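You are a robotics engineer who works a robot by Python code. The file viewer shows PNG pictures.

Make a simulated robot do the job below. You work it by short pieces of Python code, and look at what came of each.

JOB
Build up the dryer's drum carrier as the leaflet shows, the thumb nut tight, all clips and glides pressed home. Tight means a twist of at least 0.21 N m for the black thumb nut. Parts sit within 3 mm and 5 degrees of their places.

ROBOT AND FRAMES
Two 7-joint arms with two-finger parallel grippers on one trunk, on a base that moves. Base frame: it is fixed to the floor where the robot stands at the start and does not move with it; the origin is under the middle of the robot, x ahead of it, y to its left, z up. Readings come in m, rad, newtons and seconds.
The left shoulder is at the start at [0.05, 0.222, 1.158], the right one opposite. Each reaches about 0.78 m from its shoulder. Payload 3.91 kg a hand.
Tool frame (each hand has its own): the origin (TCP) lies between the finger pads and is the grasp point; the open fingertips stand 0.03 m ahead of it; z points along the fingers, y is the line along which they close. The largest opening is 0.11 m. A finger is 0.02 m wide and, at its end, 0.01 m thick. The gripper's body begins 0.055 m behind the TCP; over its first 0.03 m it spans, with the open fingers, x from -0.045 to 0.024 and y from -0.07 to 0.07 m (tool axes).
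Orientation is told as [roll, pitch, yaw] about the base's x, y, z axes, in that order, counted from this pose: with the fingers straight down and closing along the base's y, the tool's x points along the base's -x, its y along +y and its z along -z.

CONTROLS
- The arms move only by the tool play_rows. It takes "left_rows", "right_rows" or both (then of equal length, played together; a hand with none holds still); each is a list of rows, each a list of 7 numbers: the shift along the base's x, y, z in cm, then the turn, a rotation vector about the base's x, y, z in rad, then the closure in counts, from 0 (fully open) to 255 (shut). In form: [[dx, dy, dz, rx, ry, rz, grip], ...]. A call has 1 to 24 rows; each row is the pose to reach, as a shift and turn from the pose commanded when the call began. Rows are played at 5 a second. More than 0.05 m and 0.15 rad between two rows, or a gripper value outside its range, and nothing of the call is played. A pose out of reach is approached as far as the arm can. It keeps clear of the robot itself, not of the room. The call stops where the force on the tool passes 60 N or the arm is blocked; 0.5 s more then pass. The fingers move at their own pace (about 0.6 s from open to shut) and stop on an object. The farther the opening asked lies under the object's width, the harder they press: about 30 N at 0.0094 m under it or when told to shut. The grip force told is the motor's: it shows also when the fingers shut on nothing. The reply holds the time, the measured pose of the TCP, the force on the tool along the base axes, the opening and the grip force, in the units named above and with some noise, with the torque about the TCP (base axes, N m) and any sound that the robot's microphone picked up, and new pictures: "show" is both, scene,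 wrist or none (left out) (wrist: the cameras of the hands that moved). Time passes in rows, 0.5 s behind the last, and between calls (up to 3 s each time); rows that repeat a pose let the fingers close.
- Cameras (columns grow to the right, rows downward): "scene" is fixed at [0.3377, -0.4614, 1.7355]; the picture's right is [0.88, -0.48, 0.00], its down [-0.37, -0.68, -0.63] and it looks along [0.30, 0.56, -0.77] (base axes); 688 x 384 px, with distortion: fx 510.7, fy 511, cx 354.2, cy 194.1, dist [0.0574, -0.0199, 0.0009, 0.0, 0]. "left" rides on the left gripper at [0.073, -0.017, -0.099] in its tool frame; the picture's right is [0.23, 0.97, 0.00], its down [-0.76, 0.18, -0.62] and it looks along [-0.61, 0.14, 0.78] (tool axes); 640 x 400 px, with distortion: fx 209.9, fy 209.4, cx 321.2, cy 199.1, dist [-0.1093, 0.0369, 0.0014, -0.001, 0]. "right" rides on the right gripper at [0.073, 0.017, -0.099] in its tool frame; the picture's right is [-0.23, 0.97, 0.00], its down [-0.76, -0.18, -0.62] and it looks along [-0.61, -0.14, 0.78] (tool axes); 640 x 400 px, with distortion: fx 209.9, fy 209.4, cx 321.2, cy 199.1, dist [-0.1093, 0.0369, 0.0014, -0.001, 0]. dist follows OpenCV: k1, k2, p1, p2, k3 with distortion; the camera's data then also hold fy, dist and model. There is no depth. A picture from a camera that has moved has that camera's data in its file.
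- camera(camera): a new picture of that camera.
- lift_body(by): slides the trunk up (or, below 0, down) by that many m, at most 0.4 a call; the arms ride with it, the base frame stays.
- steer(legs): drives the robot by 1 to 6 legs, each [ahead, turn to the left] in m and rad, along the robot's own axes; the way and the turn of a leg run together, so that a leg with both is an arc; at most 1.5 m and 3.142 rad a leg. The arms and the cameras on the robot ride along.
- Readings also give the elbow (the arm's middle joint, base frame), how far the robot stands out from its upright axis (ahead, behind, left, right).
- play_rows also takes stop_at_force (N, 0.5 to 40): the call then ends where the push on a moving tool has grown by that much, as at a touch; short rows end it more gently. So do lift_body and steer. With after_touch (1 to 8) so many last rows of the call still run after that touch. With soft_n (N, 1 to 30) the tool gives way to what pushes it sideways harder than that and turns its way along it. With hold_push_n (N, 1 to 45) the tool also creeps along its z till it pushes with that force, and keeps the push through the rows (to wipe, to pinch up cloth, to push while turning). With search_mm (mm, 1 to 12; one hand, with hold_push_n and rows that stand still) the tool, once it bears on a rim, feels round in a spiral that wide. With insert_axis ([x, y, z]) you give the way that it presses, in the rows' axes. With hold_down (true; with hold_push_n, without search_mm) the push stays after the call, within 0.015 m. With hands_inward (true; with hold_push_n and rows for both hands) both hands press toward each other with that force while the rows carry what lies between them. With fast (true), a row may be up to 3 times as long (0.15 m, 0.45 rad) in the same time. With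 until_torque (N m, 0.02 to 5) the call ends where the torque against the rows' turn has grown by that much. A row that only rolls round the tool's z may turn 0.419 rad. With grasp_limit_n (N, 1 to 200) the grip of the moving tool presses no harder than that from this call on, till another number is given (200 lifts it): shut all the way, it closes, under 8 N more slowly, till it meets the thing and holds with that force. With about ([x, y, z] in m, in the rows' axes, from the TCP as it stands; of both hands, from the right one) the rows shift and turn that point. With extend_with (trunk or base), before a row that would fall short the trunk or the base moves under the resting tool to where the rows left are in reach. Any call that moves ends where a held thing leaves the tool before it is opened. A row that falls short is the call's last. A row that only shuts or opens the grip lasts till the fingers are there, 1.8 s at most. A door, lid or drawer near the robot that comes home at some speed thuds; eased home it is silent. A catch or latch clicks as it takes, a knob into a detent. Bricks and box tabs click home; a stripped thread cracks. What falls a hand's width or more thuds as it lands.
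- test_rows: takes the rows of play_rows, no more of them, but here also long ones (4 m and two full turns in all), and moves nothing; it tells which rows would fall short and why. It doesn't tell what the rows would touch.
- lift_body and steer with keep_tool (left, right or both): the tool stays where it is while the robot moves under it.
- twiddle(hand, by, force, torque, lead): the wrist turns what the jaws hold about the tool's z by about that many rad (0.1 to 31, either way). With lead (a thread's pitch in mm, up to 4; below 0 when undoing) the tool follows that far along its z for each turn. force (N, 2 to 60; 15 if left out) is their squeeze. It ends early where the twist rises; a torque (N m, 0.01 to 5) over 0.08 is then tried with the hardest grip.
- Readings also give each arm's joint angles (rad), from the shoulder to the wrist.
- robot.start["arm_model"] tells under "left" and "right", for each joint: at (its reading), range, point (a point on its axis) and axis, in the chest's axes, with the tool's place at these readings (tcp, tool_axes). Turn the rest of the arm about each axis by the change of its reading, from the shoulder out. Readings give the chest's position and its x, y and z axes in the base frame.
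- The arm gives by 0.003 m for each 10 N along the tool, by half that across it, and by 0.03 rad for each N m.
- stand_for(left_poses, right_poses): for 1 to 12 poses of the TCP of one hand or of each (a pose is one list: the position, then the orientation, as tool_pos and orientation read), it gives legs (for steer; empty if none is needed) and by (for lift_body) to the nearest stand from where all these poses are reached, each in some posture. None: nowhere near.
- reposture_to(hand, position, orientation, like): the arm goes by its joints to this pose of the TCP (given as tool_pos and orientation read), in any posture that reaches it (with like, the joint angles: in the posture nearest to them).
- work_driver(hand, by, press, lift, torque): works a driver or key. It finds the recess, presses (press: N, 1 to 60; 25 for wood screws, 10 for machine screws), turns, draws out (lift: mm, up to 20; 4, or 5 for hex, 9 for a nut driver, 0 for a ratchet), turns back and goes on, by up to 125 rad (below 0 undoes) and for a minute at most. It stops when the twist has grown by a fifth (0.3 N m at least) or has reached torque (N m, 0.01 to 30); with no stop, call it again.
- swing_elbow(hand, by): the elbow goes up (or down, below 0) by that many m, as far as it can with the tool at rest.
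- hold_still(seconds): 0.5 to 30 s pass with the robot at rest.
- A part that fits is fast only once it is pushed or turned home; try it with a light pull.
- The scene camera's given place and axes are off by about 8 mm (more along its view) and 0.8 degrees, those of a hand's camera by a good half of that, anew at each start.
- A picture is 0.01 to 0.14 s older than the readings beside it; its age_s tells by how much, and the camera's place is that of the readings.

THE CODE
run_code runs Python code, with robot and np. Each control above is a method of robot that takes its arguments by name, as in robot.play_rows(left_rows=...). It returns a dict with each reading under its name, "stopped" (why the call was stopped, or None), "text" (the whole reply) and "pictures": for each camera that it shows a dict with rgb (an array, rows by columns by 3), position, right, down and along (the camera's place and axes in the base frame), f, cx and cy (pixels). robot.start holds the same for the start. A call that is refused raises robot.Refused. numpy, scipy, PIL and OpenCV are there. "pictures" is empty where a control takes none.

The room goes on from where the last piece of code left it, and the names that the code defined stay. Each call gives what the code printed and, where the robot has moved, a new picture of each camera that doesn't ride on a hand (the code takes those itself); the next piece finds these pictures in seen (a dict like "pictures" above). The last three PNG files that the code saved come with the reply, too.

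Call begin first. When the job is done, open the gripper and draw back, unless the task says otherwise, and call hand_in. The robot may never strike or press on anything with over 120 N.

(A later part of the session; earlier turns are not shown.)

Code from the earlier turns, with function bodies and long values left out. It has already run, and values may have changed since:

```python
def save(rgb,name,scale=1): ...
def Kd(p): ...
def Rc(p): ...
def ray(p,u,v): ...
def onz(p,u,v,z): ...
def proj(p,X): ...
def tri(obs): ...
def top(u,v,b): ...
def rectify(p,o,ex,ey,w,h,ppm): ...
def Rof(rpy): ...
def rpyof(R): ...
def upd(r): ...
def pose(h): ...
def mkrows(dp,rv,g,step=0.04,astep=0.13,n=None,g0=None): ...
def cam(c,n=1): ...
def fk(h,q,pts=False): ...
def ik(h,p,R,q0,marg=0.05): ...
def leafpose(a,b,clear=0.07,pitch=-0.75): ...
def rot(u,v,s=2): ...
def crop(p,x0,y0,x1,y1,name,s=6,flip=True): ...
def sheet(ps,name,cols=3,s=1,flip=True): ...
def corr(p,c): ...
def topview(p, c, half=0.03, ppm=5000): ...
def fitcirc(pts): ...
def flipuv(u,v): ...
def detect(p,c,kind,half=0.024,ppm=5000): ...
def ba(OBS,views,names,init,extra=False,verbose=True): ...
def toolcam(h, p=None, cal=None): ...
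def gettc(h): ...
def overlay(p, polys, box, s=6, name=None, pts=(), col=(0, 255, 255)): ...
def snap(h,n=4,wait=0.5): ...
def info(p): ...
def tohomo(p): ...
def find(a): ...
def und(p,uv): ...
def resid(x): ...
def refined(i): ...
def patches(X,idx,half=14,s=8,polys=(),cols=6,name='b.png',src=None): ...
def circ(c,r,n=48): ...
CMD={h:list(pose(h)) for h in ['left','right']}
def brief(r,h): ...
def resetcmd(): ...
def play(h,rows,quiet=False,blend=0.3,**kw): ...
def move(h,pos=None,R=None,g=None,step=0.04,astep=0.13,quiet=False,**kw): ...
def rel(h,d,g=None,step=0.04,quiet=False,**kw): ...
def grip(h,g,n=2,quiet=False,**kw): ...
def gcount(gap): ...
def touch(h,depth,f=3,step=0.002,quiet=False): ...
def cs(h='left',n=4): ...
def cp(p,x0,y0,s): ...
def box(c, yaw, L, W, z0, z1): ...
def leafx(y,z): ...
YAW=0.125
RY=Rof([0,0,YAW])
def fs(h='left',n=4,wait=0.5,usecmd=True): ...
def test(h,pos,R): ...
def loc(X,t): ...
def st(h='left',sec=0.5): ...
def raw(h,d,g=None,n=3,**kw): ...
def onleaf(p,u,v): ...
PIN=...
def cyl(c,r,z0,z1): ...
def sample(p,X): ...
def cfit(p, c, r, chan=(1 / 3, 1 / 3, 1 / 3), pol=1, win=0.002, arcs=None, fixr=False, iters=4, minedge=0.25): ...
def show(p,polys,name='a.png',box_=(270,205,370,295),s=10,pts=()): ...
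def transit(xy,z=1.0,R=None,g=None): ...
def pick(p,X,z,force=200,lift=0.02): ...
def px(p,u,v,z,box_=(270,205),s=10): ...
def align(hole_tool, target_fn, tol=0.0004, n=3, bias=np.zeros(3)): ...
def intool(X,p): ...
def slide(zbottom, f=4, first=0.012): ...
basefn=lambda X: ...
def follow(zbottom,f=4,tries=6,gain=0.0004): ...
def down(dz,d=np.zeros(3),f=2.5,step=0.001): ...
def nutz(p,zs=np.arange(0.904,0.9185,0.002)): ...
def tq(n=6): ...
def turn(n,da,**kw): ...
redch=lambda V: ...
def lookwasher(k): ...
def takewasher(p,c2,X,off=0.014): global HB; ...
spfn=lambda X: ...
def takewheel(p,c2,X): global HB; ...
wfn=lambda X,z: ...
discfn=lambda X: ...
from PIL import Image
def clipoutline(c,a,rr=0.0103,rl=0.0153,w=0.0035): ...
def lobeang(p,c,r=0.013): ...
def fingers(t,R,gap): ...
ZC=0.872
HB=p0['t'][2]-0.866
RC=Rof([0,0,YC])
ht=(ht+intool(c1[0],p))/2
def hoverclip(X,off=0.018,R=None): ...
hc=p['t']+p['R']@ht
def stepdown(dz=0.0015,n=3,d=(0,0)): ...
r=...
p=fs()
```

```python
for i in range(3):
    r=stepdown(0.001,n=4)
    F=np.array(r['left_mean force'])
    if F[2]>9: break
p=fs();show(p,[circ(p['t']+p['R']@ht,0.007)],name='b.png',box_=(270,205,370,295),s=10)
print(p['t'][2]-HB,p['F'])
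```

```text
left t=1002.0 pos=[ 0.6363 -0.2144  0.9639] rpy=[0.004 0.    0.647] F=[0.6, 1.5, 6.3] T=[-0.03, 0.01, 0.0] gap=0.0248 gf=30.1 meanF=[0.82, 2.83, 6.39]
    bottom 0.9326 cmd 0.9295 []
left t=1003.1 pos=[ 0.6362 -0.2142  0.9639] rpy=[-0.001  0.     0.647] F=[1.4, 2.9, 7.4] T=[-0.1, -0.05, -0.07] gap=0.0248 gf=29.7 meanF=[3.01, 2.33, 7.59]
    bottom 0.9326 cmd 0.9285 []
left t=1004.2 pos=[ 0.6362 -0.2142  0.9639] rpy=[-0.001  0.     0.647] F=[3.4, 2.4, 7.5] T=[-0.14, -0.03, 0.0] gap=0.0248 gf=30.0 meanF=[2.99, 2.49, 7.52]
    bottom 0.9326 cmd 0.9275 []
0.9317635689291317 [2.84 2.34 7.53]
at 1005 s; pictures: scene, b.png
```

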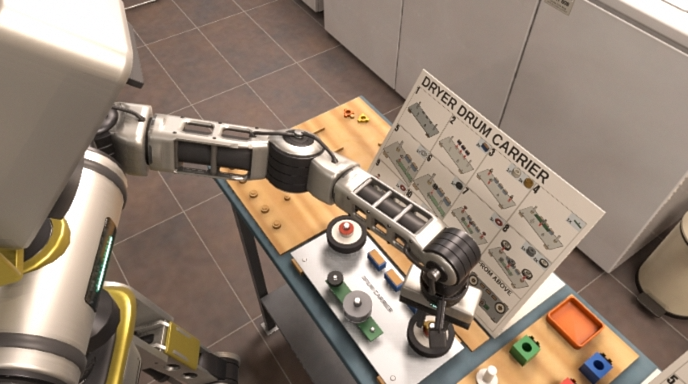

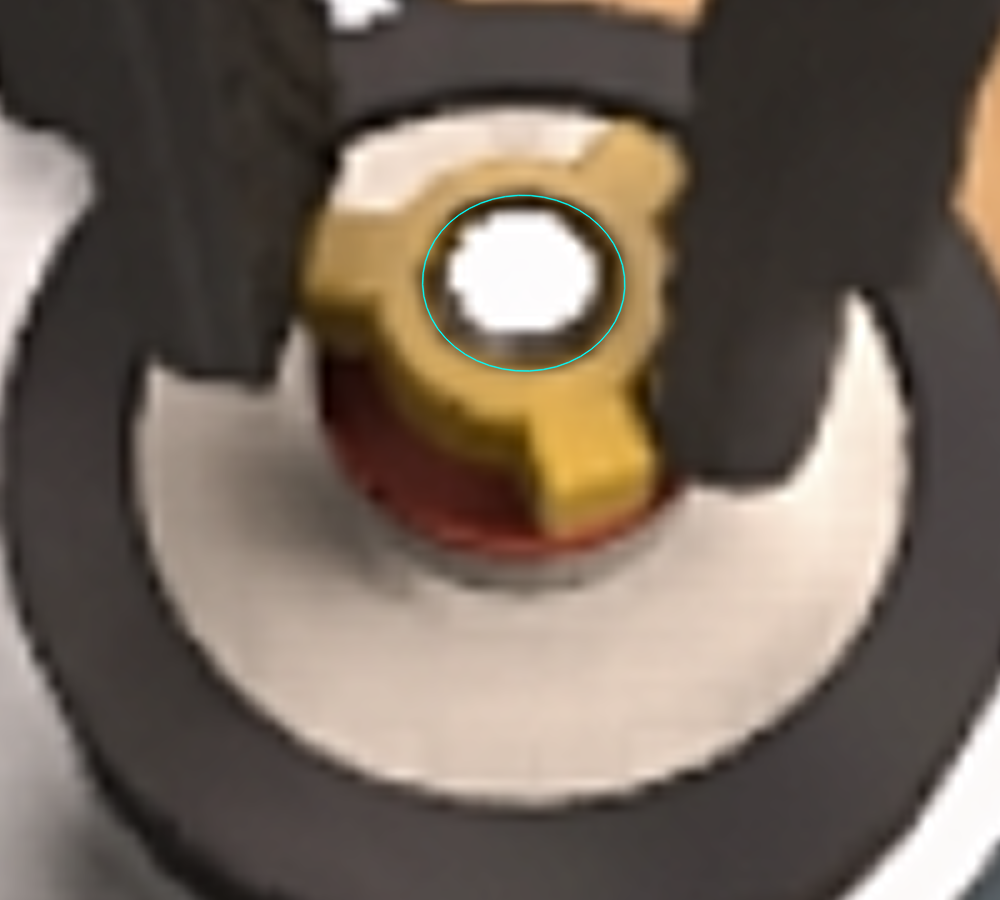

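```python
def ease(fmax=2.5):
    for i in range(6):
        r=raw('left',[0,0,0.0009],n=3)
        if r['left_mean force'][2]<fmax: break
ease()
grip('left',gcount(0.036),n=3)
resetcmd()
rel('left',[0,0,0.02],step=0.005,stop_at_force=4,quiet=True)
p=fs();print(p['t'])
Xc=np.r_[PIN['R'][:2],0.9375]
show(p,[clipoutline(Xc,YAW),circ(np.r_[PIN['R'][:2],0.930],0.015)],name='a.png',box_=(270,205,370,295),s=10)
transit([0.64,0.27],z=1.0,R=RY,g=gcount(0.05))
transit([0.80,0.345],z=1.0,R=RY)
move('left',pos=[0.81,0.345,0.935],R=RY,step=0.025,quiet=True)
p=fs();print(p['t'],rpyof(p['R']),p['q']);pO1=p
show(p,[],name='b.png',box_=(240,200,400,330),s=6)
```

```text
left t=1005.6 pos=[ 0.6362 -0.2142  0.9638] rpy=[-0.003 -0.002  0.647] F=[3.3, 3.4, 6.5] T=[-0.14, -0.09, 0.03] gap=0.0248 gf=29.6 meanF=[2.71, 2.41, 7.28]
left t=1006.5 pos=[ 0.6362 -0.2142  0.9638] rpy=[-0.001  0.     0.647] F=[2.2, 2.4, 5.4] T=[-0.15, -0.02, -0.02] gap=0.0248 gf=30.1 meanF=[2.42, 2.11, 5.72]
left t=1007.4 pos=[ 0.6362 -0.2142  0.9638] rpy=[-0.001  0.     0.647] F=[3.1, 1.6, 4.1] T=[-0.2, -0.07, -0.02] gap=0.0248 gf=30.0 meanF=[2.79, 2.16, 4.26]
left t=1008.3 pos=[ 0.6363 -0.2142  0.9638] rpy=[-0.003  0.002  0.649] F=[2.4, 2.1, 2.4] T=[-0.18, -0.08, 0.0] gap=0.0248 gf=30.3 meanF=[2.62, 2.03, 2.14]
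left t=1009.3 pos=[ 0.6357 -0.216   0.9622] rpy=[0.006 0.005 0.648] F=[-0.1, 0.8, 0.6] T=[0.0, -0.01, -0.01] gap=0.0357 gf=0.1 meanF=[0.4, 0.31, 0.29]
[ 0.6354 -0.2167  0.9822]
[0.8086 0.3443 0.9355] [ 0.0011 -0.0032  0.1264] [ 1.25   0.96  -1.133  0.614 -1.815  1.518 -2.995]
at 1018 s; pictures: scene, a.png, b.png
```

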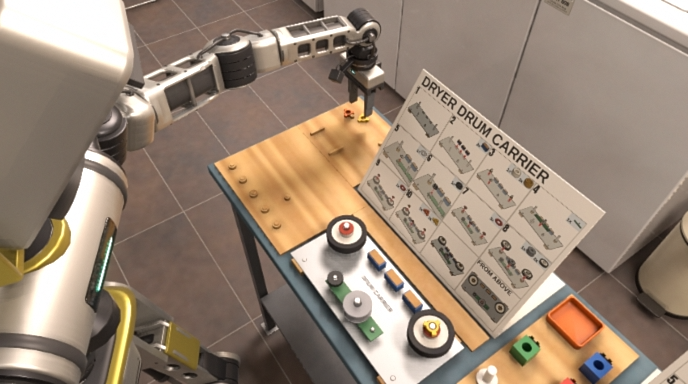

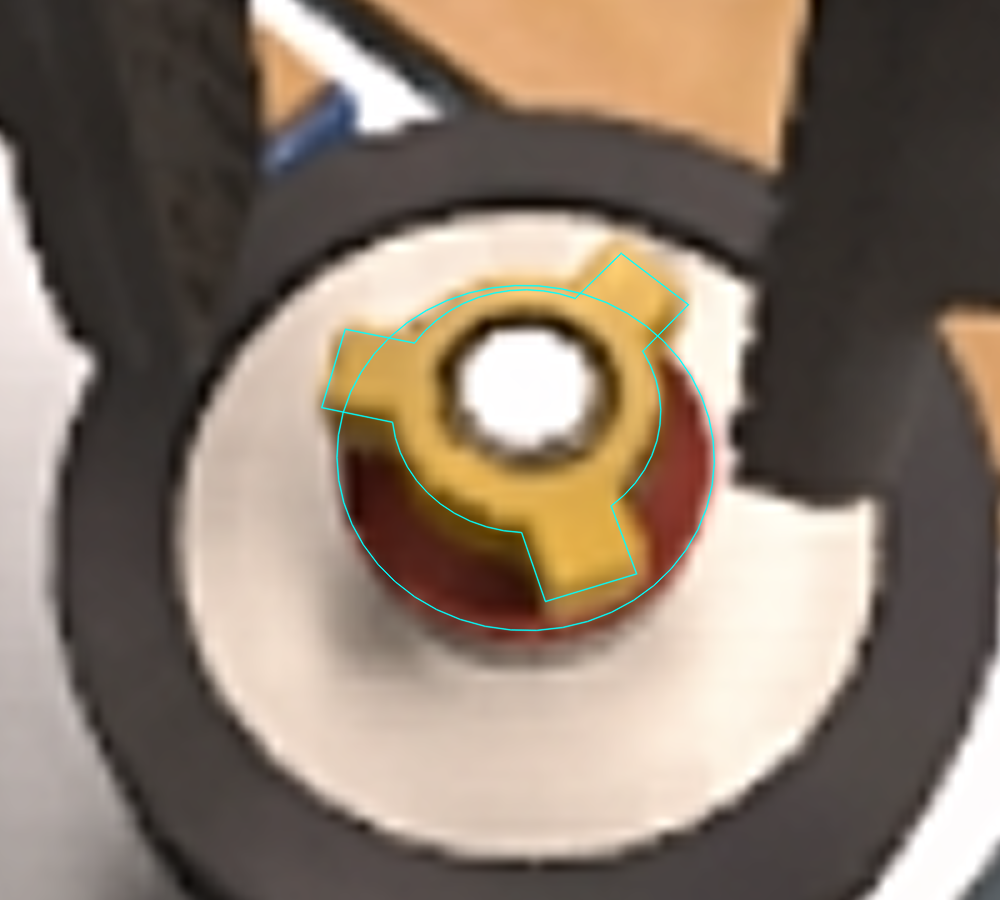

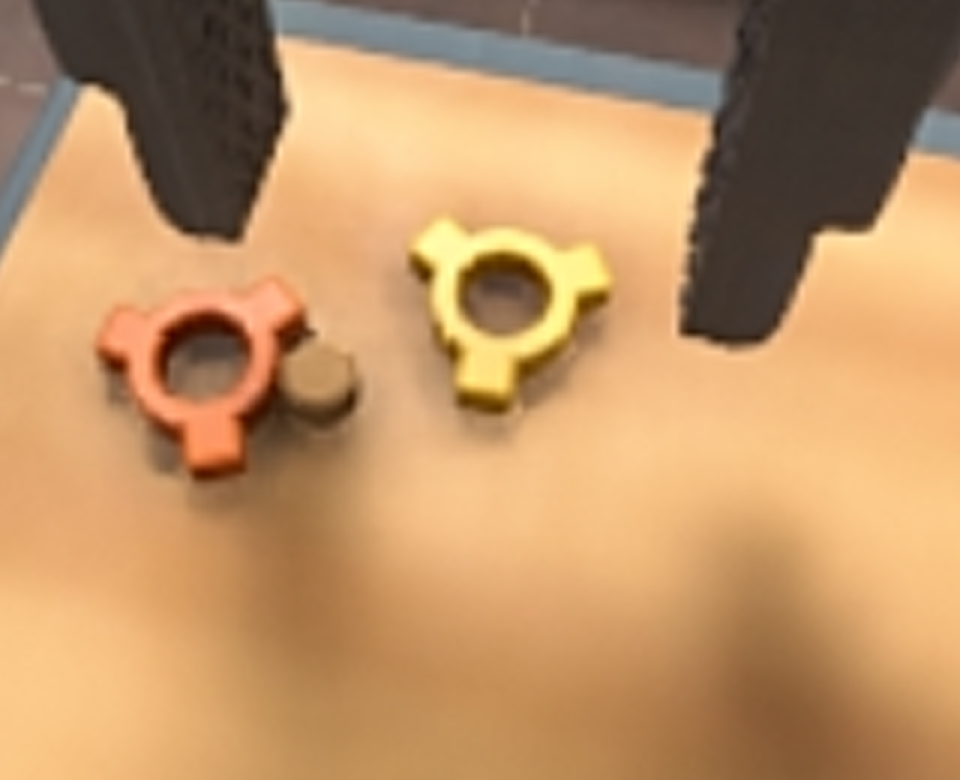

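```python
B=(240,200)
CY=px(pO1,505,290,ZC,box_=B,s=6);CO=px(pO1,203,354,ZC,box_=B,s=6);print(CY,CO)
move('left',pos=[0.83,0.350,0.925],R=Rof([0,0,0.5]),step=0.025,quiet=True)
p=fs();print(p['t'],rpyof(p['R']),p['q']);pO2=p
out=[]
for q in (pO1,pO2):
    cy=cfit(q,CY,0.0068,chan=(1,0,0),pol=1,win=0.002);co=cfit(q,CO,0.0068,chan=(1,0,0),pol=1,win=0.002)
    ay=lobeang(q,cy[0]);ao=lobeang(q,co[0]);print(cy,co,np.degrees([ay,ao]))
    out.append(np.array(topview(q,np.r_[0.80,0.35,ZC],0.05,6000)[0]))
Image.fromarray(np.hstack(out)).save('a.png')
show(p,[clipoutline(cy[0],ay),clipoutline(co[0],ao)],name='b.png',box_=(240,220,400,350),s=6)
for z in (0.868,0.872,0.876,0.880): print(z,px(pO1,320,374,z,box_=B,s=6))
```

```text
[0.8173 0.3426 0.872 ] [0.7933 0.3787 0.872 ]
!! off target by [-0.0069 -0.0026  0.0029] [ 0.0034 -0.0072 -0.111 ]
left t=1018.9 pos=[0.8231 0.3474 0.9279] rpy=[ 0.    -0.008  0.389] F=[-0.9, -0.2, -1.1] T=[-0.02, 0.01, 0.0] gap=0.0498 gf=0.0 | left hand out of reach, approached as far as the arm can: row 3 (row 3: the arm is stretched; short by 0.008 m and 0.105 rad)
[0.8232 0.3472 0.9281] [ 0.0016 -0.0079  0.3874] [ 1.328  0.803 -1.147  0.281 -1.857  1.47  -2.897]
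(array([0.8167, 0.3427, 0.872 ]), np.float64(0.006691353824141504), 0.00010491116485945948, 90) (array([0.793 , 0.3787, 0.872 ]), np.float64(0.006888116173422656), 0.00011734037453718345, 90) [-52.9009 -27.6847]
(array([0.8163, 0.3422, 0.872 ]), np.float64(0.006710058394096875), 0.0001718627190852892, 90) (array([0.7926, 0.3782, 0.872 ]), np.float64(0.006693691809041742), 0.00019179929326192243, 90) [-51.4958 -26.2108]
0.868 [0.7978 0.3633 0.868 ]
0.872 [0.7964 0.3623 0.872 ]
0.876 [0.7951 0.3612 0.876 ]
0.88 [0.7937 0.3602 0.88  ]
at 1019 s; pictures: scene, a.png, b.png
```

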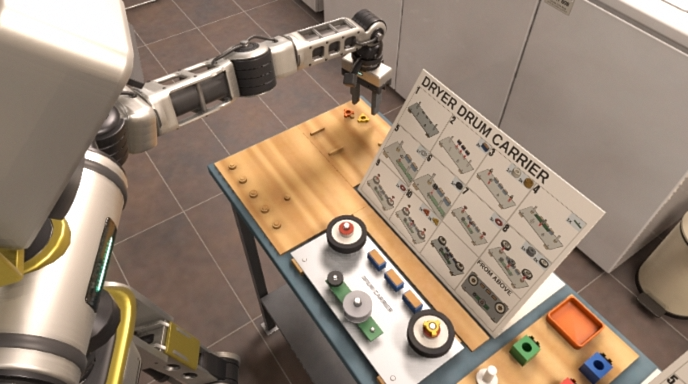

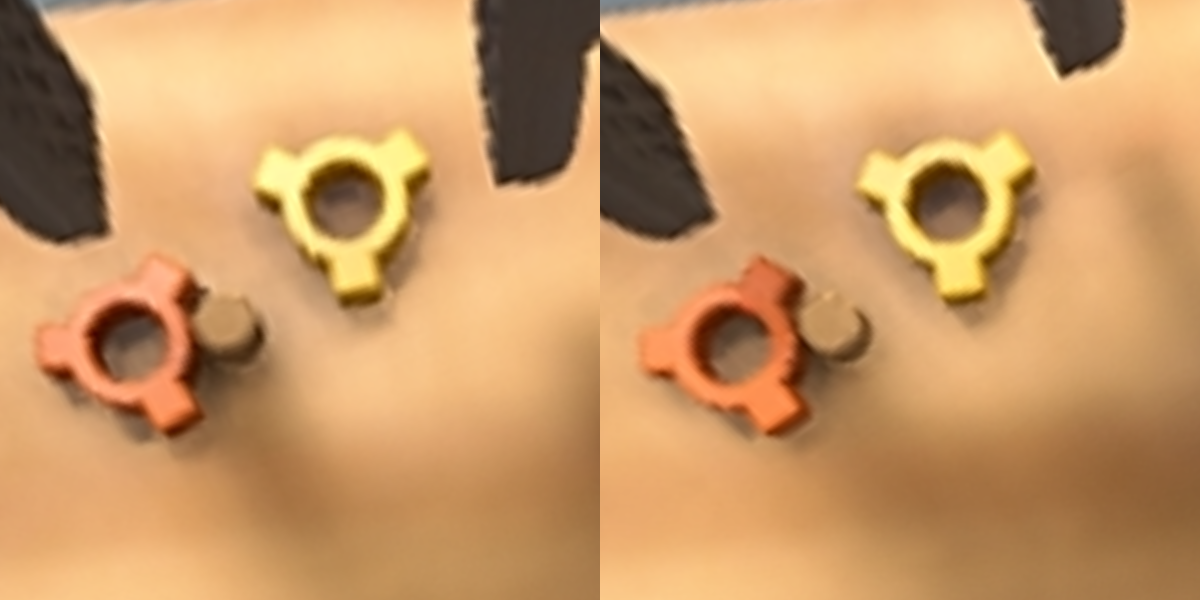

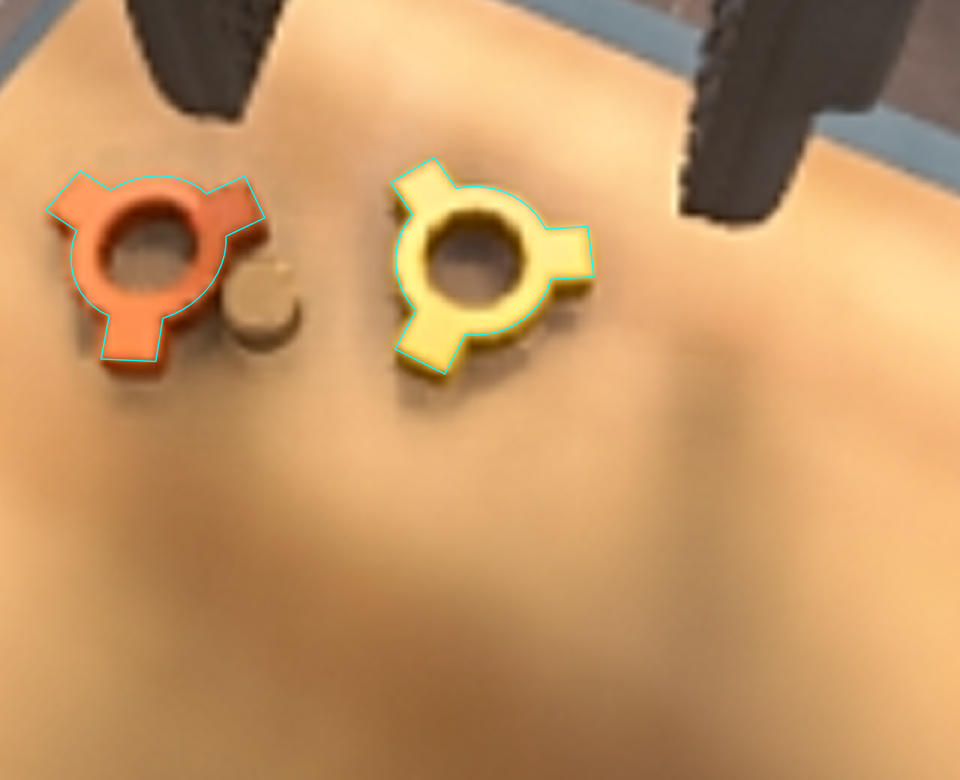

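```python
CY=np.array([0.8165,0.3425,ZC]);CO=np.array([0.7928,0.3785,ZC]);aY=np.radians(-52.2);aO=np.radians(-27)
resetcmd()
move('left',pos=[0.76,0.345,1.0],R=Rof([0,0,0.6]),step=0.03,quiet=True)
r=upd(robot.lift_body(by=-0.08,keep_tool='left'));brief(r,'left');resetcmd()
ywY=aY+np.radians(240-90);ywO=aO+np.radians(240-90);print(ywY,ywO)
test('left',[CY[0],CY[1],0.896],Rof([0,0,ywY]))
test('left',[CY[0]+0.01,CY[1],0.896],Rof([0,0,ywY]))
test('left',[CO[0],CO[1],0.896],Rof([0,0,ywO]))
s0=robot.start['pictures']['scene']['rgb'];s1=robot.camera(camera='scene')['pictures']['scene']['rgb']
save(np.hstack([s0[85:165,300:400],s1[85:165,300:400]]),'a.png',6)
```

```text
left t=1022.5 pos=[0.7588 0.344  1.0038] rpy=[0.001 0.001 0.605] F=[0.4, 0.0, 0.4] T=[-0.03, -0.01, 0.0] gap=0.0498 gf=0.0
1.7069320084504542 2.1467549799530254
every row is in reach
every row is in reach
every row is in reach
at 1023 s; pictures: scene, a.png
```

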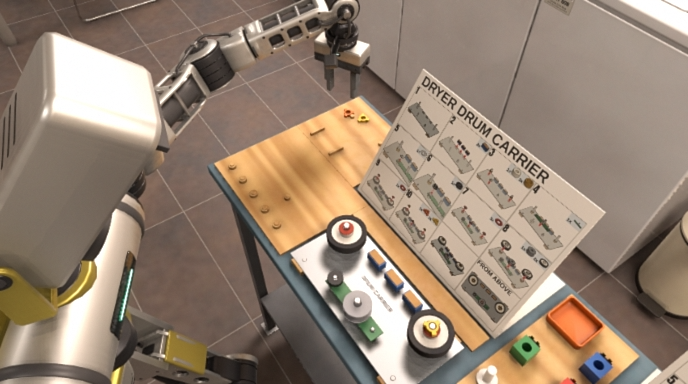

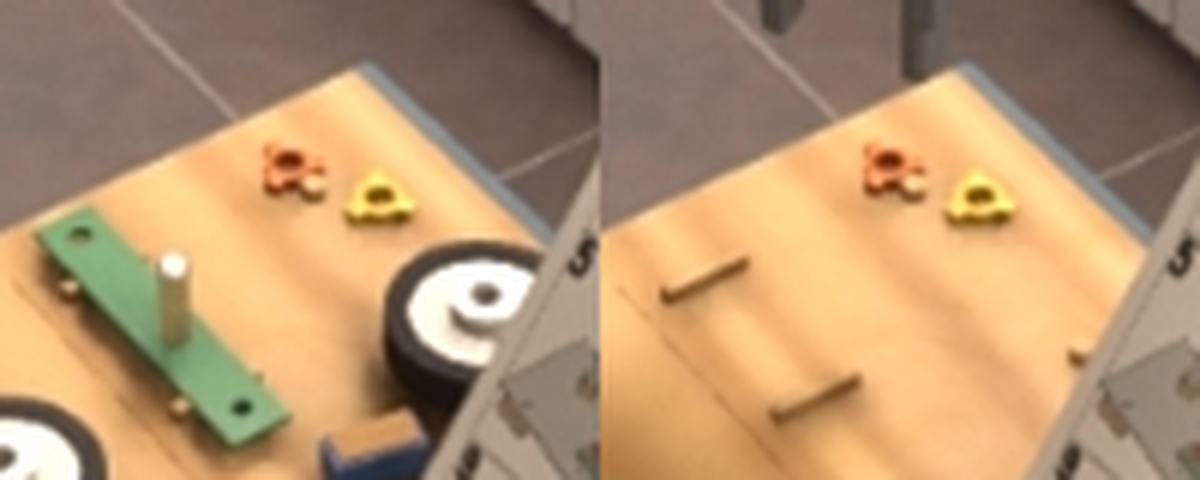

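```python
def lookclip(C,yw,gap=0.035):
    uL=np.array([np.cos(yw+np.pi/2),np.sin(yw+np.pi/2),0]);T=C+0.0025*uL
    move('left',pos=[T[0],T[1],0.96],R=Rof([0,0,yw]),g=gcount(gap),step=0.025,quiet=True)
    move('left',pos=[T[0],T[1],0.914],R=Rof([0,0,yw]),step=0.015,quiet=True,stop_at_force=5)
    p=fs();print(p['t'],rpyof(p['R']),p['q'],p['gap'])
    c=cfit(p,C,0.0068,chan=(1,0,0),pol=1,win=0.002);print(c,intool(c[0],p))
    a=lobeang(p,c[0]);print(np.degrees(a))
    T=c[0]+0.0025*uL;T[2]=0.896
    show(p,[circ(c[0],c[1]),clipoutline(c[0],a)]+fingers(T,p['R'],p['gap']),name='a.png',box_=(260,205,380,305),s=8)
    return p,c[0],uL
p,C,uL=lookclip(CY,ywY)
```

```text
[0.8143 0.3432 0.9135] [0.0006 0.0029 1.7063] [ 1.361  0.941 -1.059  0.581 -1.92   1.649 -1.44 ] 0.0347
(array([0.8153, 0.3422, 0.872 ]), np.float64(0.006719636839954068), 0.00011590522175041352, 90) [ 0.001  -0.0008  0.0415]
-51.96383762643368
at 1028 s; pictures: scene, a.png
```

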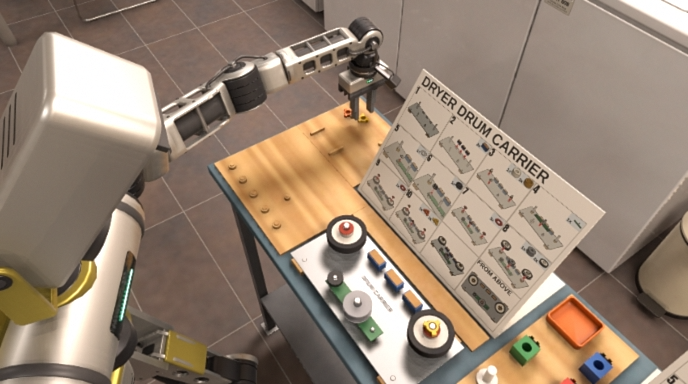

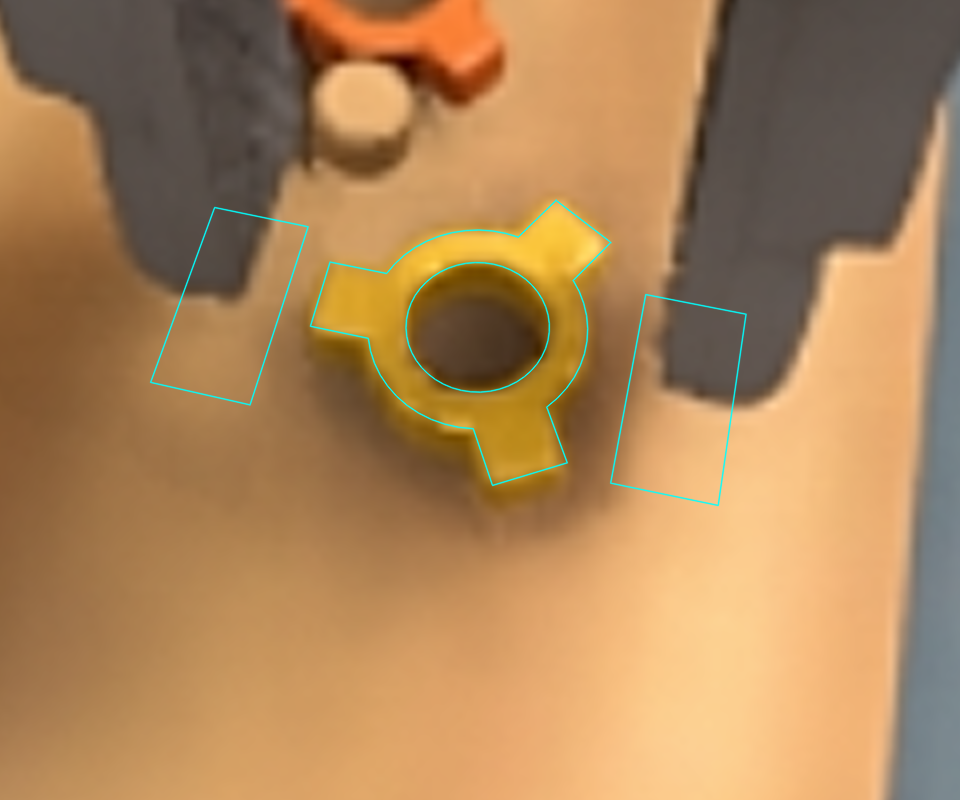

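```python
def takeclip(p,C,uL):
    global HB,ht
    d=C+0.0025*uL-p['t'];d[2]=0;print(d)
    dz=0.8974-p['t'][2]
    rel('left',[d[0],d[1],-0.005],step=0.005,quiet=True)
    r=rel('left',[0,0,dz+0.005],step=0.002,stop_at_force=3)
    if r['stopped']: print('touched');return
    p=fs();c=cfit(p,C,0.0068,chan=(1,0,0),pol=1,win=0.002);print(p['t'],p['F'],c,intool(c[0],p))
    r=grip('left',255,n=3,grasp_limit_n=30)
    p0=fs();print('grip at',p0['t'],p0['F'])
    HB=p0['t'][2]-0.866
    r=rel('left',[0,0,0.02],step=0.004,stop_at_force=6)
    c0=cfit(p0,c[0],0.0068,chan=(1,0,0),pol=1,win=0.002);ht=intool(c0[0],p0);print(c0,ht,HB)
    p=fs();hc=p['t']+p['R']@ht
    c1=cfit(p,hc,0.0068,chan=(1,0,0),pol=1,win=0.0015);print(c1,intool(c1[0],p))
    ht=(ht+intool(c1[0],p))/2
    show(p,[circ(hc,c0[1]),clipoutline(hc,rpyof(p['R'])[2]+np.pi/2)],name='a.png')
takeclip(p,C,uL)
```

```text
[-0.0015 -0.0013  0.    ]
left t=1029.8 pos=[0.8112 0.3425 0.896 ] rpy=[0.001 0.005 1.706] F=[0.5, -0.5, -0.9] T=[-0.03, 0.01, -0.02] gap=0.0347 gf=0.1
[0.8116 0.3416 0.8965] [ 0.04 -0.3  -0.3 ] (array([0.8146, 0.3421, 0.872 ]), np.float64(0.006617067497945084), 0.00011277312389583807, 90) [-0.0002 -0.003   0.0245]
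left t=1031.3 pos=[0.8113 0.3425 0.8962] rpy=[-0.001  0.005  1.706] F=[-0.4, -0.2, -0.2] T=[-0.02, 0.0, 0.04] gap=0.025 gf=30.1 meanF=[-0.15, 0.15, -0.03]
grip at [0.8116 0.3417 0.8965] [-0.04  0.2   0.07]
left t=1033.2 pos=[0.8128 0.3416 0.9178] rpy=[-0.001  0.005  1.706] F=[-0.5, 0.1, 0.9] T=[-0.01, 0.04, -0.01] gap=0.025 gf=29.7
(array([0.8138, 0.3424, 0.872 ]), np.float64(0.006735787565347532), 0.00010304505507196561, 89) [-0.0005 -0.0022  0.0245] 0.03054835467981898
(array([0.8147, 0.3413, 0.8925]), np.float64(0.007520689370828965), 0.00030438379946596964, 56) [ 0.0005 -0.0021  0.0245]
at 1034 s; pictures: scene, a.png
```

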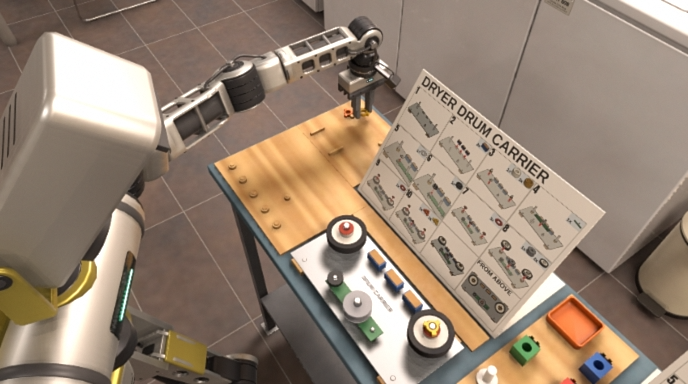

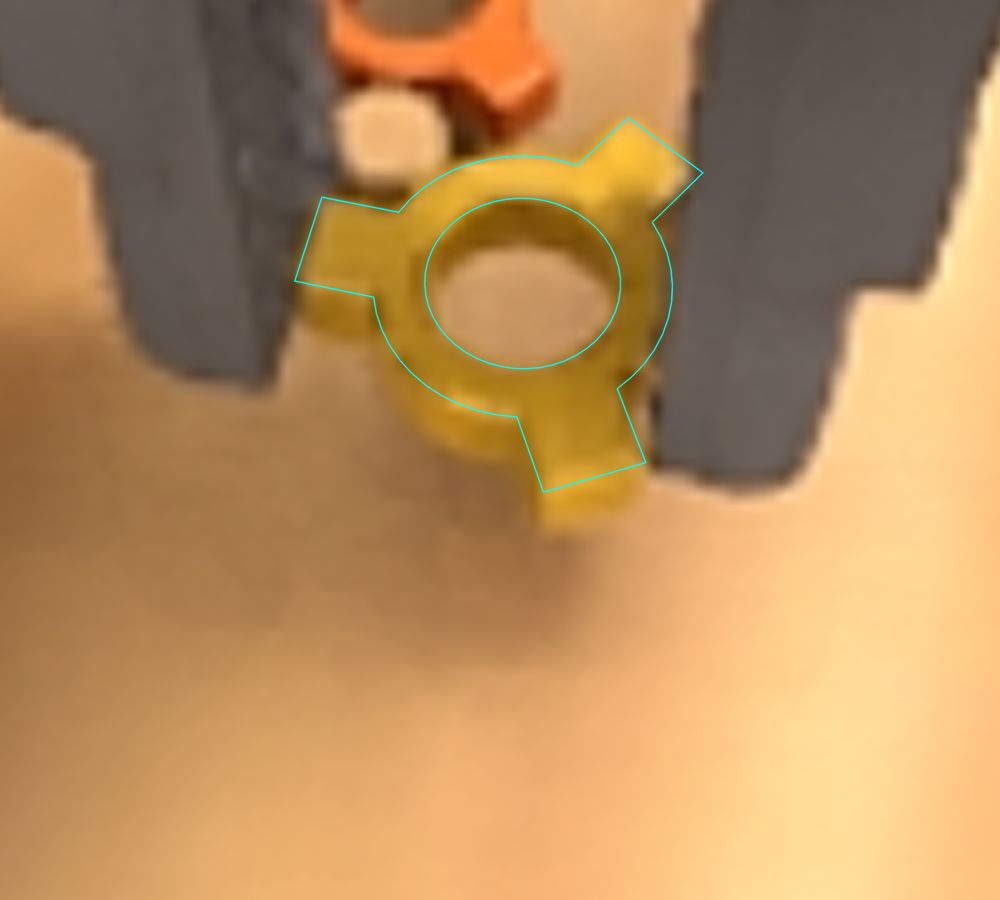

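```python
ht=np.array([-0.0005,-0.0022,0.0245])
move('left',pos=[0.79,0.34,0.97],step=0.025,quiet=True)
transit([0.64,0.27],z=1.0,R=RC)
p,hc=hoverclip(PIN['L'])
print(robot.hold_still(seconds=0.5)['left_elbow'])
dL=discfn(PIN['L'])(p);print('disc',dL,loc(dL,PIN['L']))
c1=cfit(p,hc,0.0068,chan=(1,0,0),pol=1,win=0.0015);print(c1,intool(c1[0],p))
show(p,[circ(hc,0.007),circ(np.r_[PIN['L'][:2],0.942],0.005),circ(dL,0.029),circ(np.r_[PIN['L'][:2],0.930],0.015),circ(np.r_[PIN['L'][:2],0.930],0.006)],name='a.png',box_=(270,215,370,305),s=10)
```

```text
[0.6184 0.0433 0.978 ] [-0.0026 -0.0012  0.6451] [ 1.497  0.911 -1.316  1.855 -1.56   1.768 -1.159] 0.025
[0.5346, 0.3136, 1.1069]
disc [0.6059 0.0294 0.92  ] [-0.4136 -0.5322]
(array([0.6204, 0.0422, 0.9535]), np.float64(0.007115805476789026), 0.0001702505309026151, 90) [-0.001  -0.0021  0.0245]
at 1042 s; pictures: scene, a.png
```

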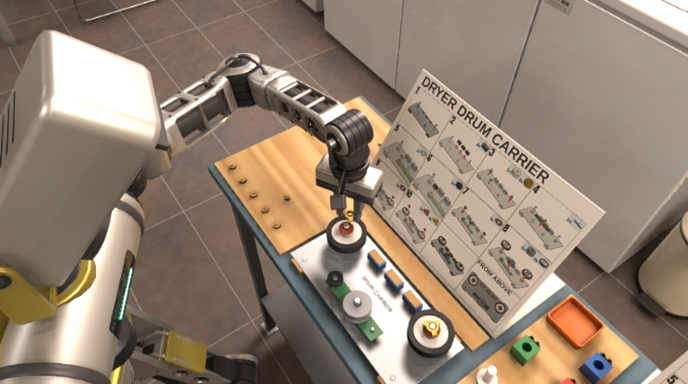

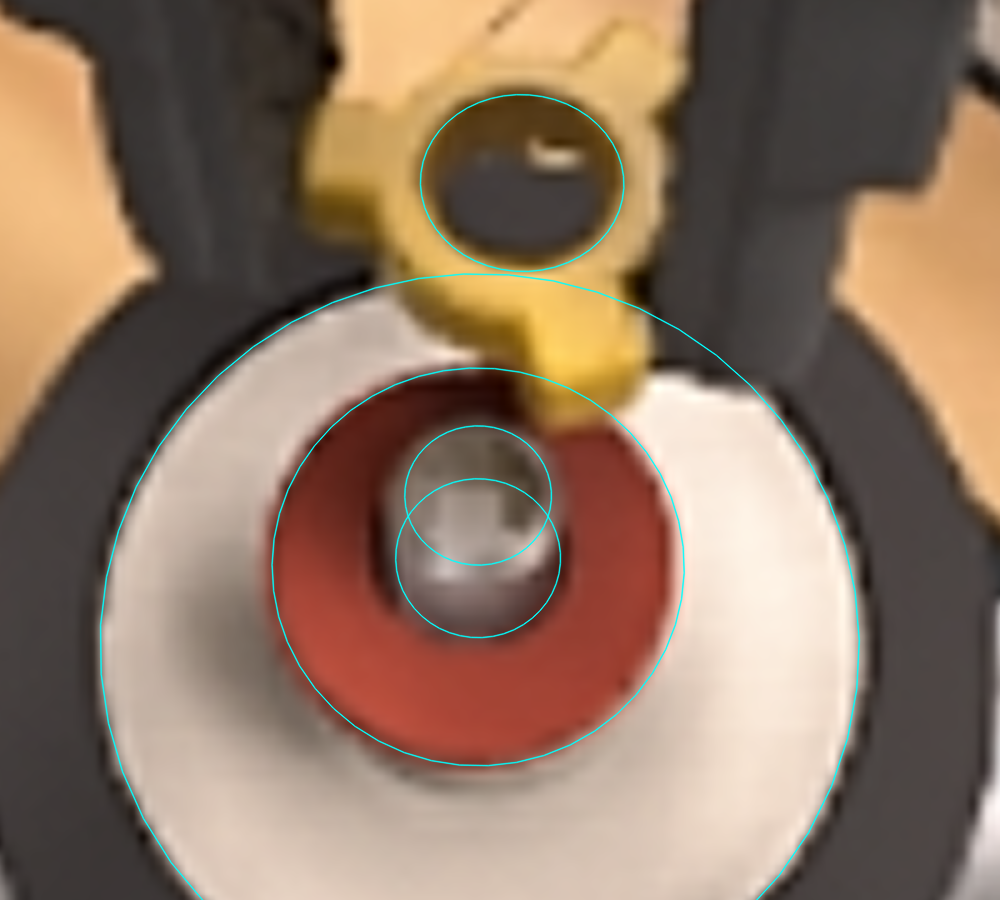

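```python
ht=np.array([-0.0007,-0.0022,0.0245])
rel('left',[0,0,0.001],quiet=True)
p=align(ht,discfn(PIN['L']),bias=np.array([0.0005,0.0008,0]))
hc=p['t']+p['R']@ht;print(hc)
p=down(0.013,f=2.5)
show(p,[circ(p['t']+p['R']@ht,0.007)],name='a.png',box_=(270,205,370,295),s=10)
```

```text
off [-16.26  -9.19]
  off [ 0.06 -0.4 ]
  off [ 0.01 -0.36]
[0.6058 0.03   0.9535]
left t=1049.3 pos=[0.6048 0.0326 0.965 ] rpy=[-0.003  0.     0.643] F=[0.0, 0.8, -1.0] T=[0.02, -0.01, 0.0] gap=0.0249 gf=29.9 STOPPED: stopped in row 14 (left hand): the force on the tool changed by as much as was asked; the commanded pose now lies on the row's line, as far along as the tool got
at [0.6047 0.032  0.9649] F [ 0.23  0.79 -0.05] bottom 0.9343 gap 0.0249
at 1050 s; pictures: scene, a.png
```

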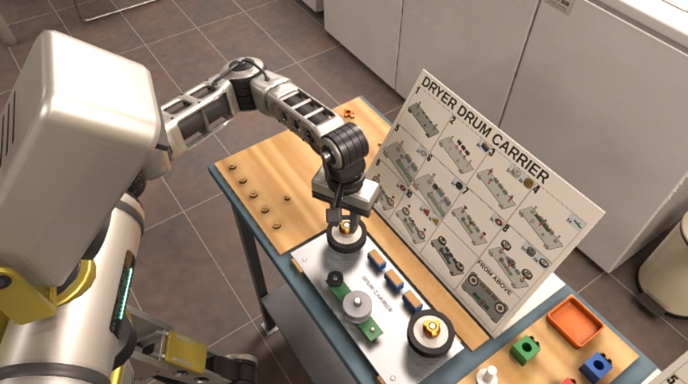

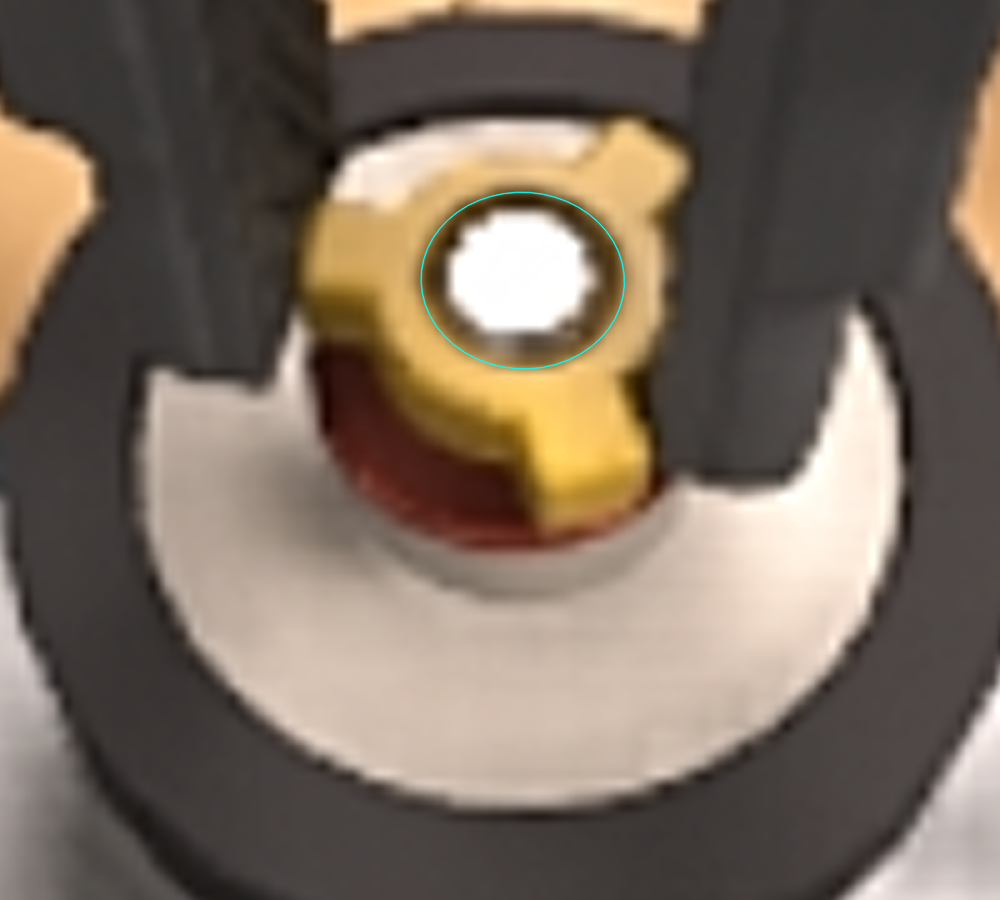

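```python
resetcmd()
snapped=False
for i in range(9):
    r=stepdown(0.001,d=(0.0001,0.0003) if i==0 else (0,0))
    F=np.array(r['left_mean force'])
    snapped|='snap' in r['text']
    if F[2]>13 or np.linalg.norm(F[:2])>5 or (snapped and F[2]>6): break
p=fs();show(p,[circ(p['t']+p['R']@ht,0.007)],name='a.png',box_=(270,205,370,295),s=10);print(snapped,p['t'][2]-HB)
```

```text
left t=1050.7 pos=[0.6049 0.0326 0.9652] rpy=[-0.004  0.     0.646] F=[-0.2, -0.6, -0.4] T=[0.02, -0.01, 0.0] gap=0.025 gf=29.8 meanF=[0.22, 0.38, -0.22]
    bottom 0.9347 cmd 0.9336 []
left t=1051.6 pos=[0.6046 0.031  0.9653] rpy=[-0.004 -0.001  0.643] F=[0.1, -0.5, 0.1] T=[0.0, -0.01, 0.03] gap=0.025 gf=29.7 meanF=[-0.06, 0.17, 0.12]
    bottom 0.9348 cmd 0.9326 []
left t=1052.5 pos=[0.6048 0.0323 0.9624] rpy=[-0.004 -0.001  0.643] F=[0.0, -0.3, 0.1] T=[0.0, -0.01, -0.04] gap=0.025 gf=29.8 meanF=[-0.03, 0.2, 0.26]
    bottom 0.9319 cmd 0.9316 []
left t=1053.4 pos=[0.6048 0.033  0.9625] rpy=[-0.004  0.001  0.643] F=[-1.0, 0.4, 3.7] T=[0.02, 0.08, -0.03] gap=0.0253 gf=29.8 meanF=[-0.12, -0.18, 3.09] | heard: snap
    bottom 0.932 cmd 0.9306 ['heard: snap']
left t=1054.3 pos=[0.6048 0.0329 0.9625] rpy=[-0.004 -0.001  0.643] F=[1.6, 2.3, 7.0] T=[0.05, 0.06, -0.11] gap=0.0251 gf=30.4 meanF=[0.82, 2.65, 6.77]
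    bottom 0.932 cmd 0.9296 []
True 0.9322103805125631
at 1055 s; pictures: scene, a.png
```

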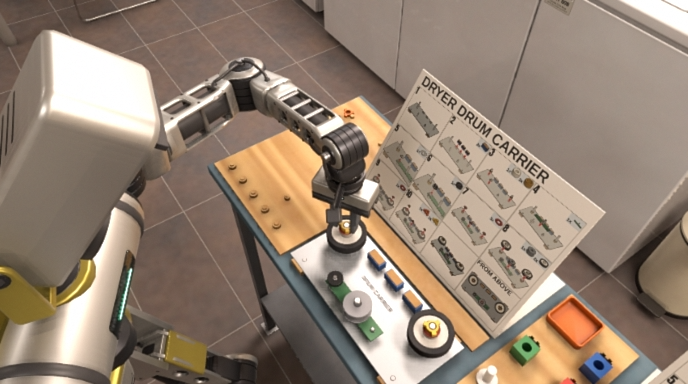

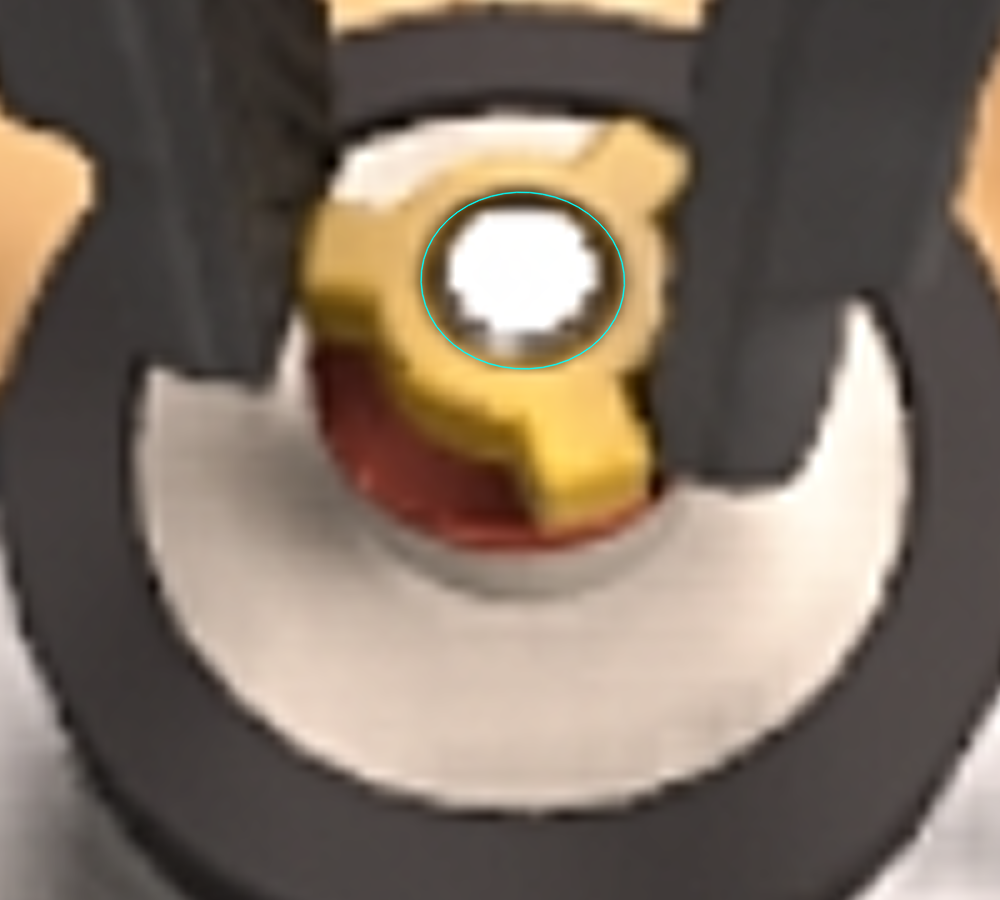

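```python
ease()
grip('left',gcount(0.036),n=3)
resetcmd()
rel('left',[0,0,0.02],step=0.005,stop_at_force=4,quiet=True)
p=fs();print(p['t'])
Xc=np.r_[PIN['L'][:2],0.9385]
show(p,[clipoutline(Xc,YAW),circ(np.r_[PIN['L'][:2],0.930],0.015)],name='b.png',box_=(270,205,370,295),s=10)
transit([0.64,0.27],z=1.0,R=RC)
transit([0.74,0.37],z=1.0,R=Rof([0,0,1.4]))
p,C,uL=lookclip(CO,ywO)
```

```text
left t=1055.7 pos=[0.6048 0.033  0.9624] rpy=[-0.005  0.002  0.642] F=[-0.2, 0.0, 4.5] T=[-0.05, 0.04, -0.05] gap=0.0251 gf=29.9 meanF=[0.05, 0.99, 4.1]
left t=1056.6 pos=[0.6048 0.033  0.9624] rpy=[-0.005  0.002  0.642] F=[0.0, 0.9, 2.7] T=[-0.02, 0.01, -0.06] gap=0.0251 gf=30.1 meanF=[0.05, 0.39, 2.52]
left t=1057.5 pos=[0.6047 0.0328 0.9624] rpy=[-0.002 -0.005  0.647] F=[0.5, 2.3, 0.9] T=[-0.1, 0.01, -0.17] gap=0.0251 gf=29.7 meanF=[0.51, 0.51, 0.78]
left t=1058.5 pos=[0.6047 0.0327 0.9624] rpy=[-0.002 -0.005  0.647] F=[0.3, -0.1, 0.8] T=[-0.02, 0.02, 0.02] gap=0.036 gf=0.0 meanF=[0.47, 0.45, 0.05]
[0.6035 0.0327 0.9829]
[0.7904 0.3773 0.9141] [-0.0019 -0.0006  2.15  ] [ 1.33   1.103 -1.175  0.752 -1.777  1.613 -0.967] 0.035
(array([0.7918, 0.3782, 0.872 ]), np.float64(0.006813878636380703), 0.0001769917718789358, 90) [ 0.0001 -0.0016  0.0421]
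-26.420634390639655
at 1069 s; pictures: scene, b.png, a.png
```

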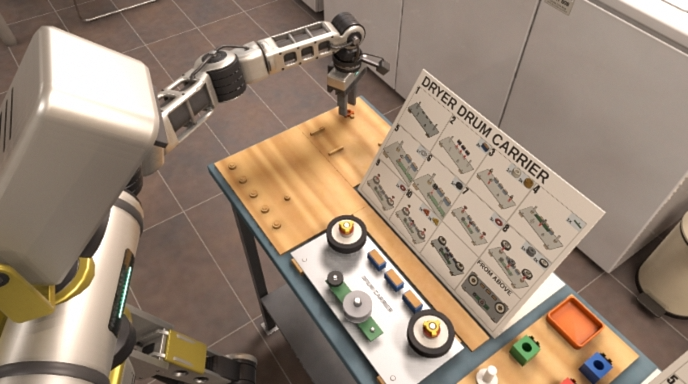

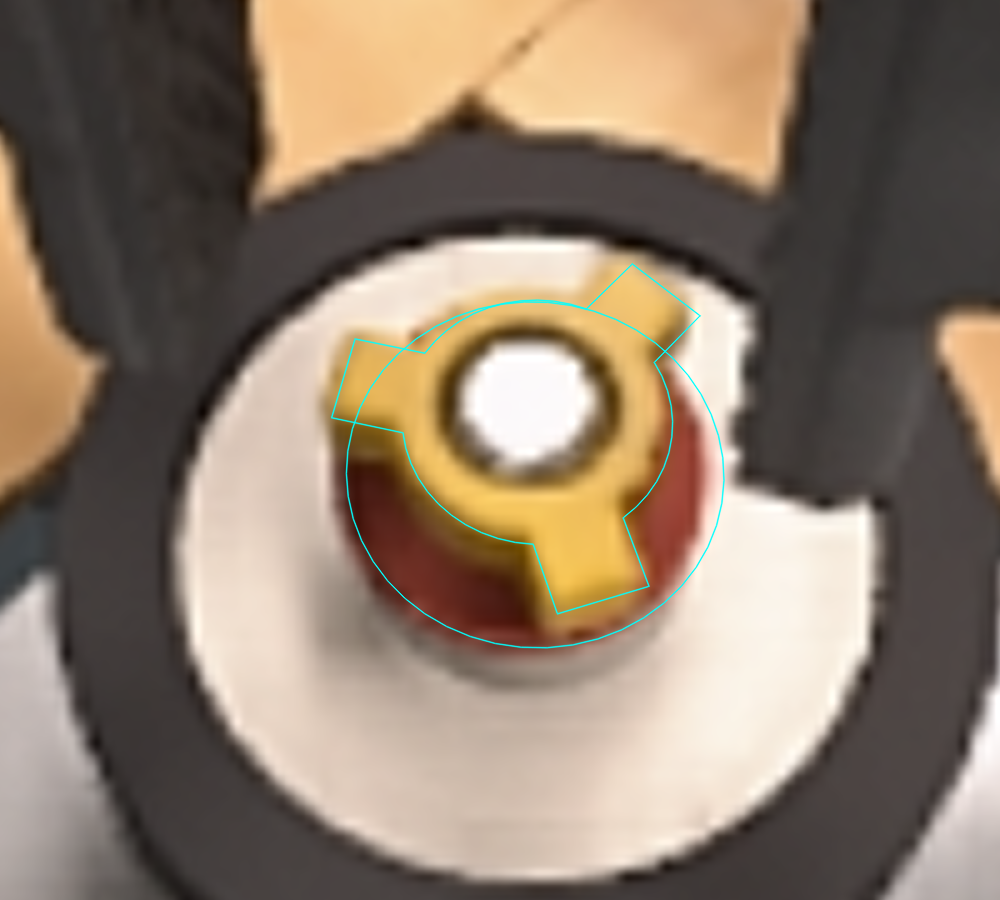

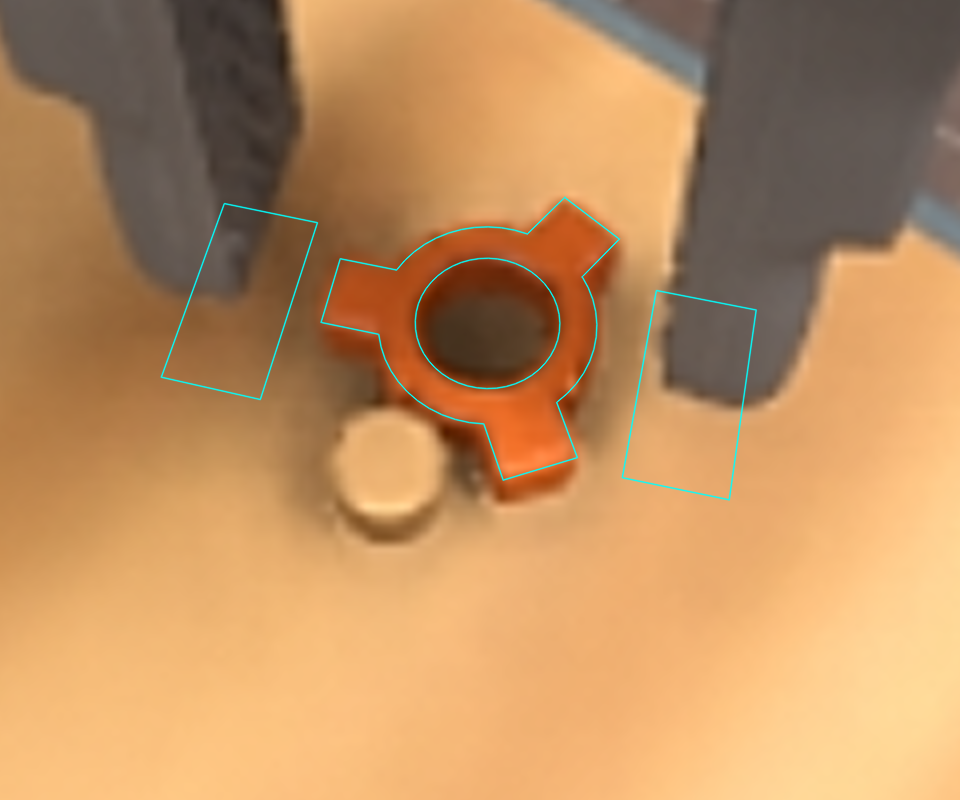

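```python
takeclip(p,C-0.0007*uL,uL);print(ht,HB)
```

```text
[-0.0001 -0.0001  0.    ]
left t=1071.2 pos=[0.7903 0.377  0.8985] rpy=[-0.003  0.001  2.15 ] F=[0.3, 0.2, 1.0] T=[0.03, -0.02, -0.01] gap=0.035 gf=0.0
[0.7901 0.3772 0.8981] [-0.17  0.35  0.14] (array([0.7913, 0.3784, 0.872 ]), np.float64(0.006824296270102762), 0.0001781352216570541, 90) [-0.0003 -0.0016  0.0261]
left t=1072.7 pos=[0.7903 0.377  0.8985] rpy=[-0.003  0.001  2.15 ] F=[-0.5, -0.3, 0.3] T=[-0.02, 0.02, 0.0] gap=0.0249 gf=30.2 meanF=[0.01, -0.06, 0.11]
grip at [0.7901 0.3771 0.8981] [-0.39  0.    0.49]
left t=1074.7 pos=[0.791  0.3776 0.9165] rpy=[-0.003  0.001  2.15 ] F=[0.1, -0.2, 0.0] T=[-0.02, -0.01, 0.04] gap=0.0249 gf=30.1
(array([0.7916, 0.3789, 0.872 ]), np.float64(0.006727325082586595), 0.000195162273523061, 90) [-0.0006 -0.0021  0.0261] 0.03213843843507791
(array([0.7927, 0.3785, 0.8907]), np.float64(0.0070108944633983945), 0.00030281289644810885, 83) [-0.0002 -0.0019  0.0261]
[-0.0004 -0.002   0.0261] 0.03213843843507791
at 1075 s; pictures: scene, a.png
```

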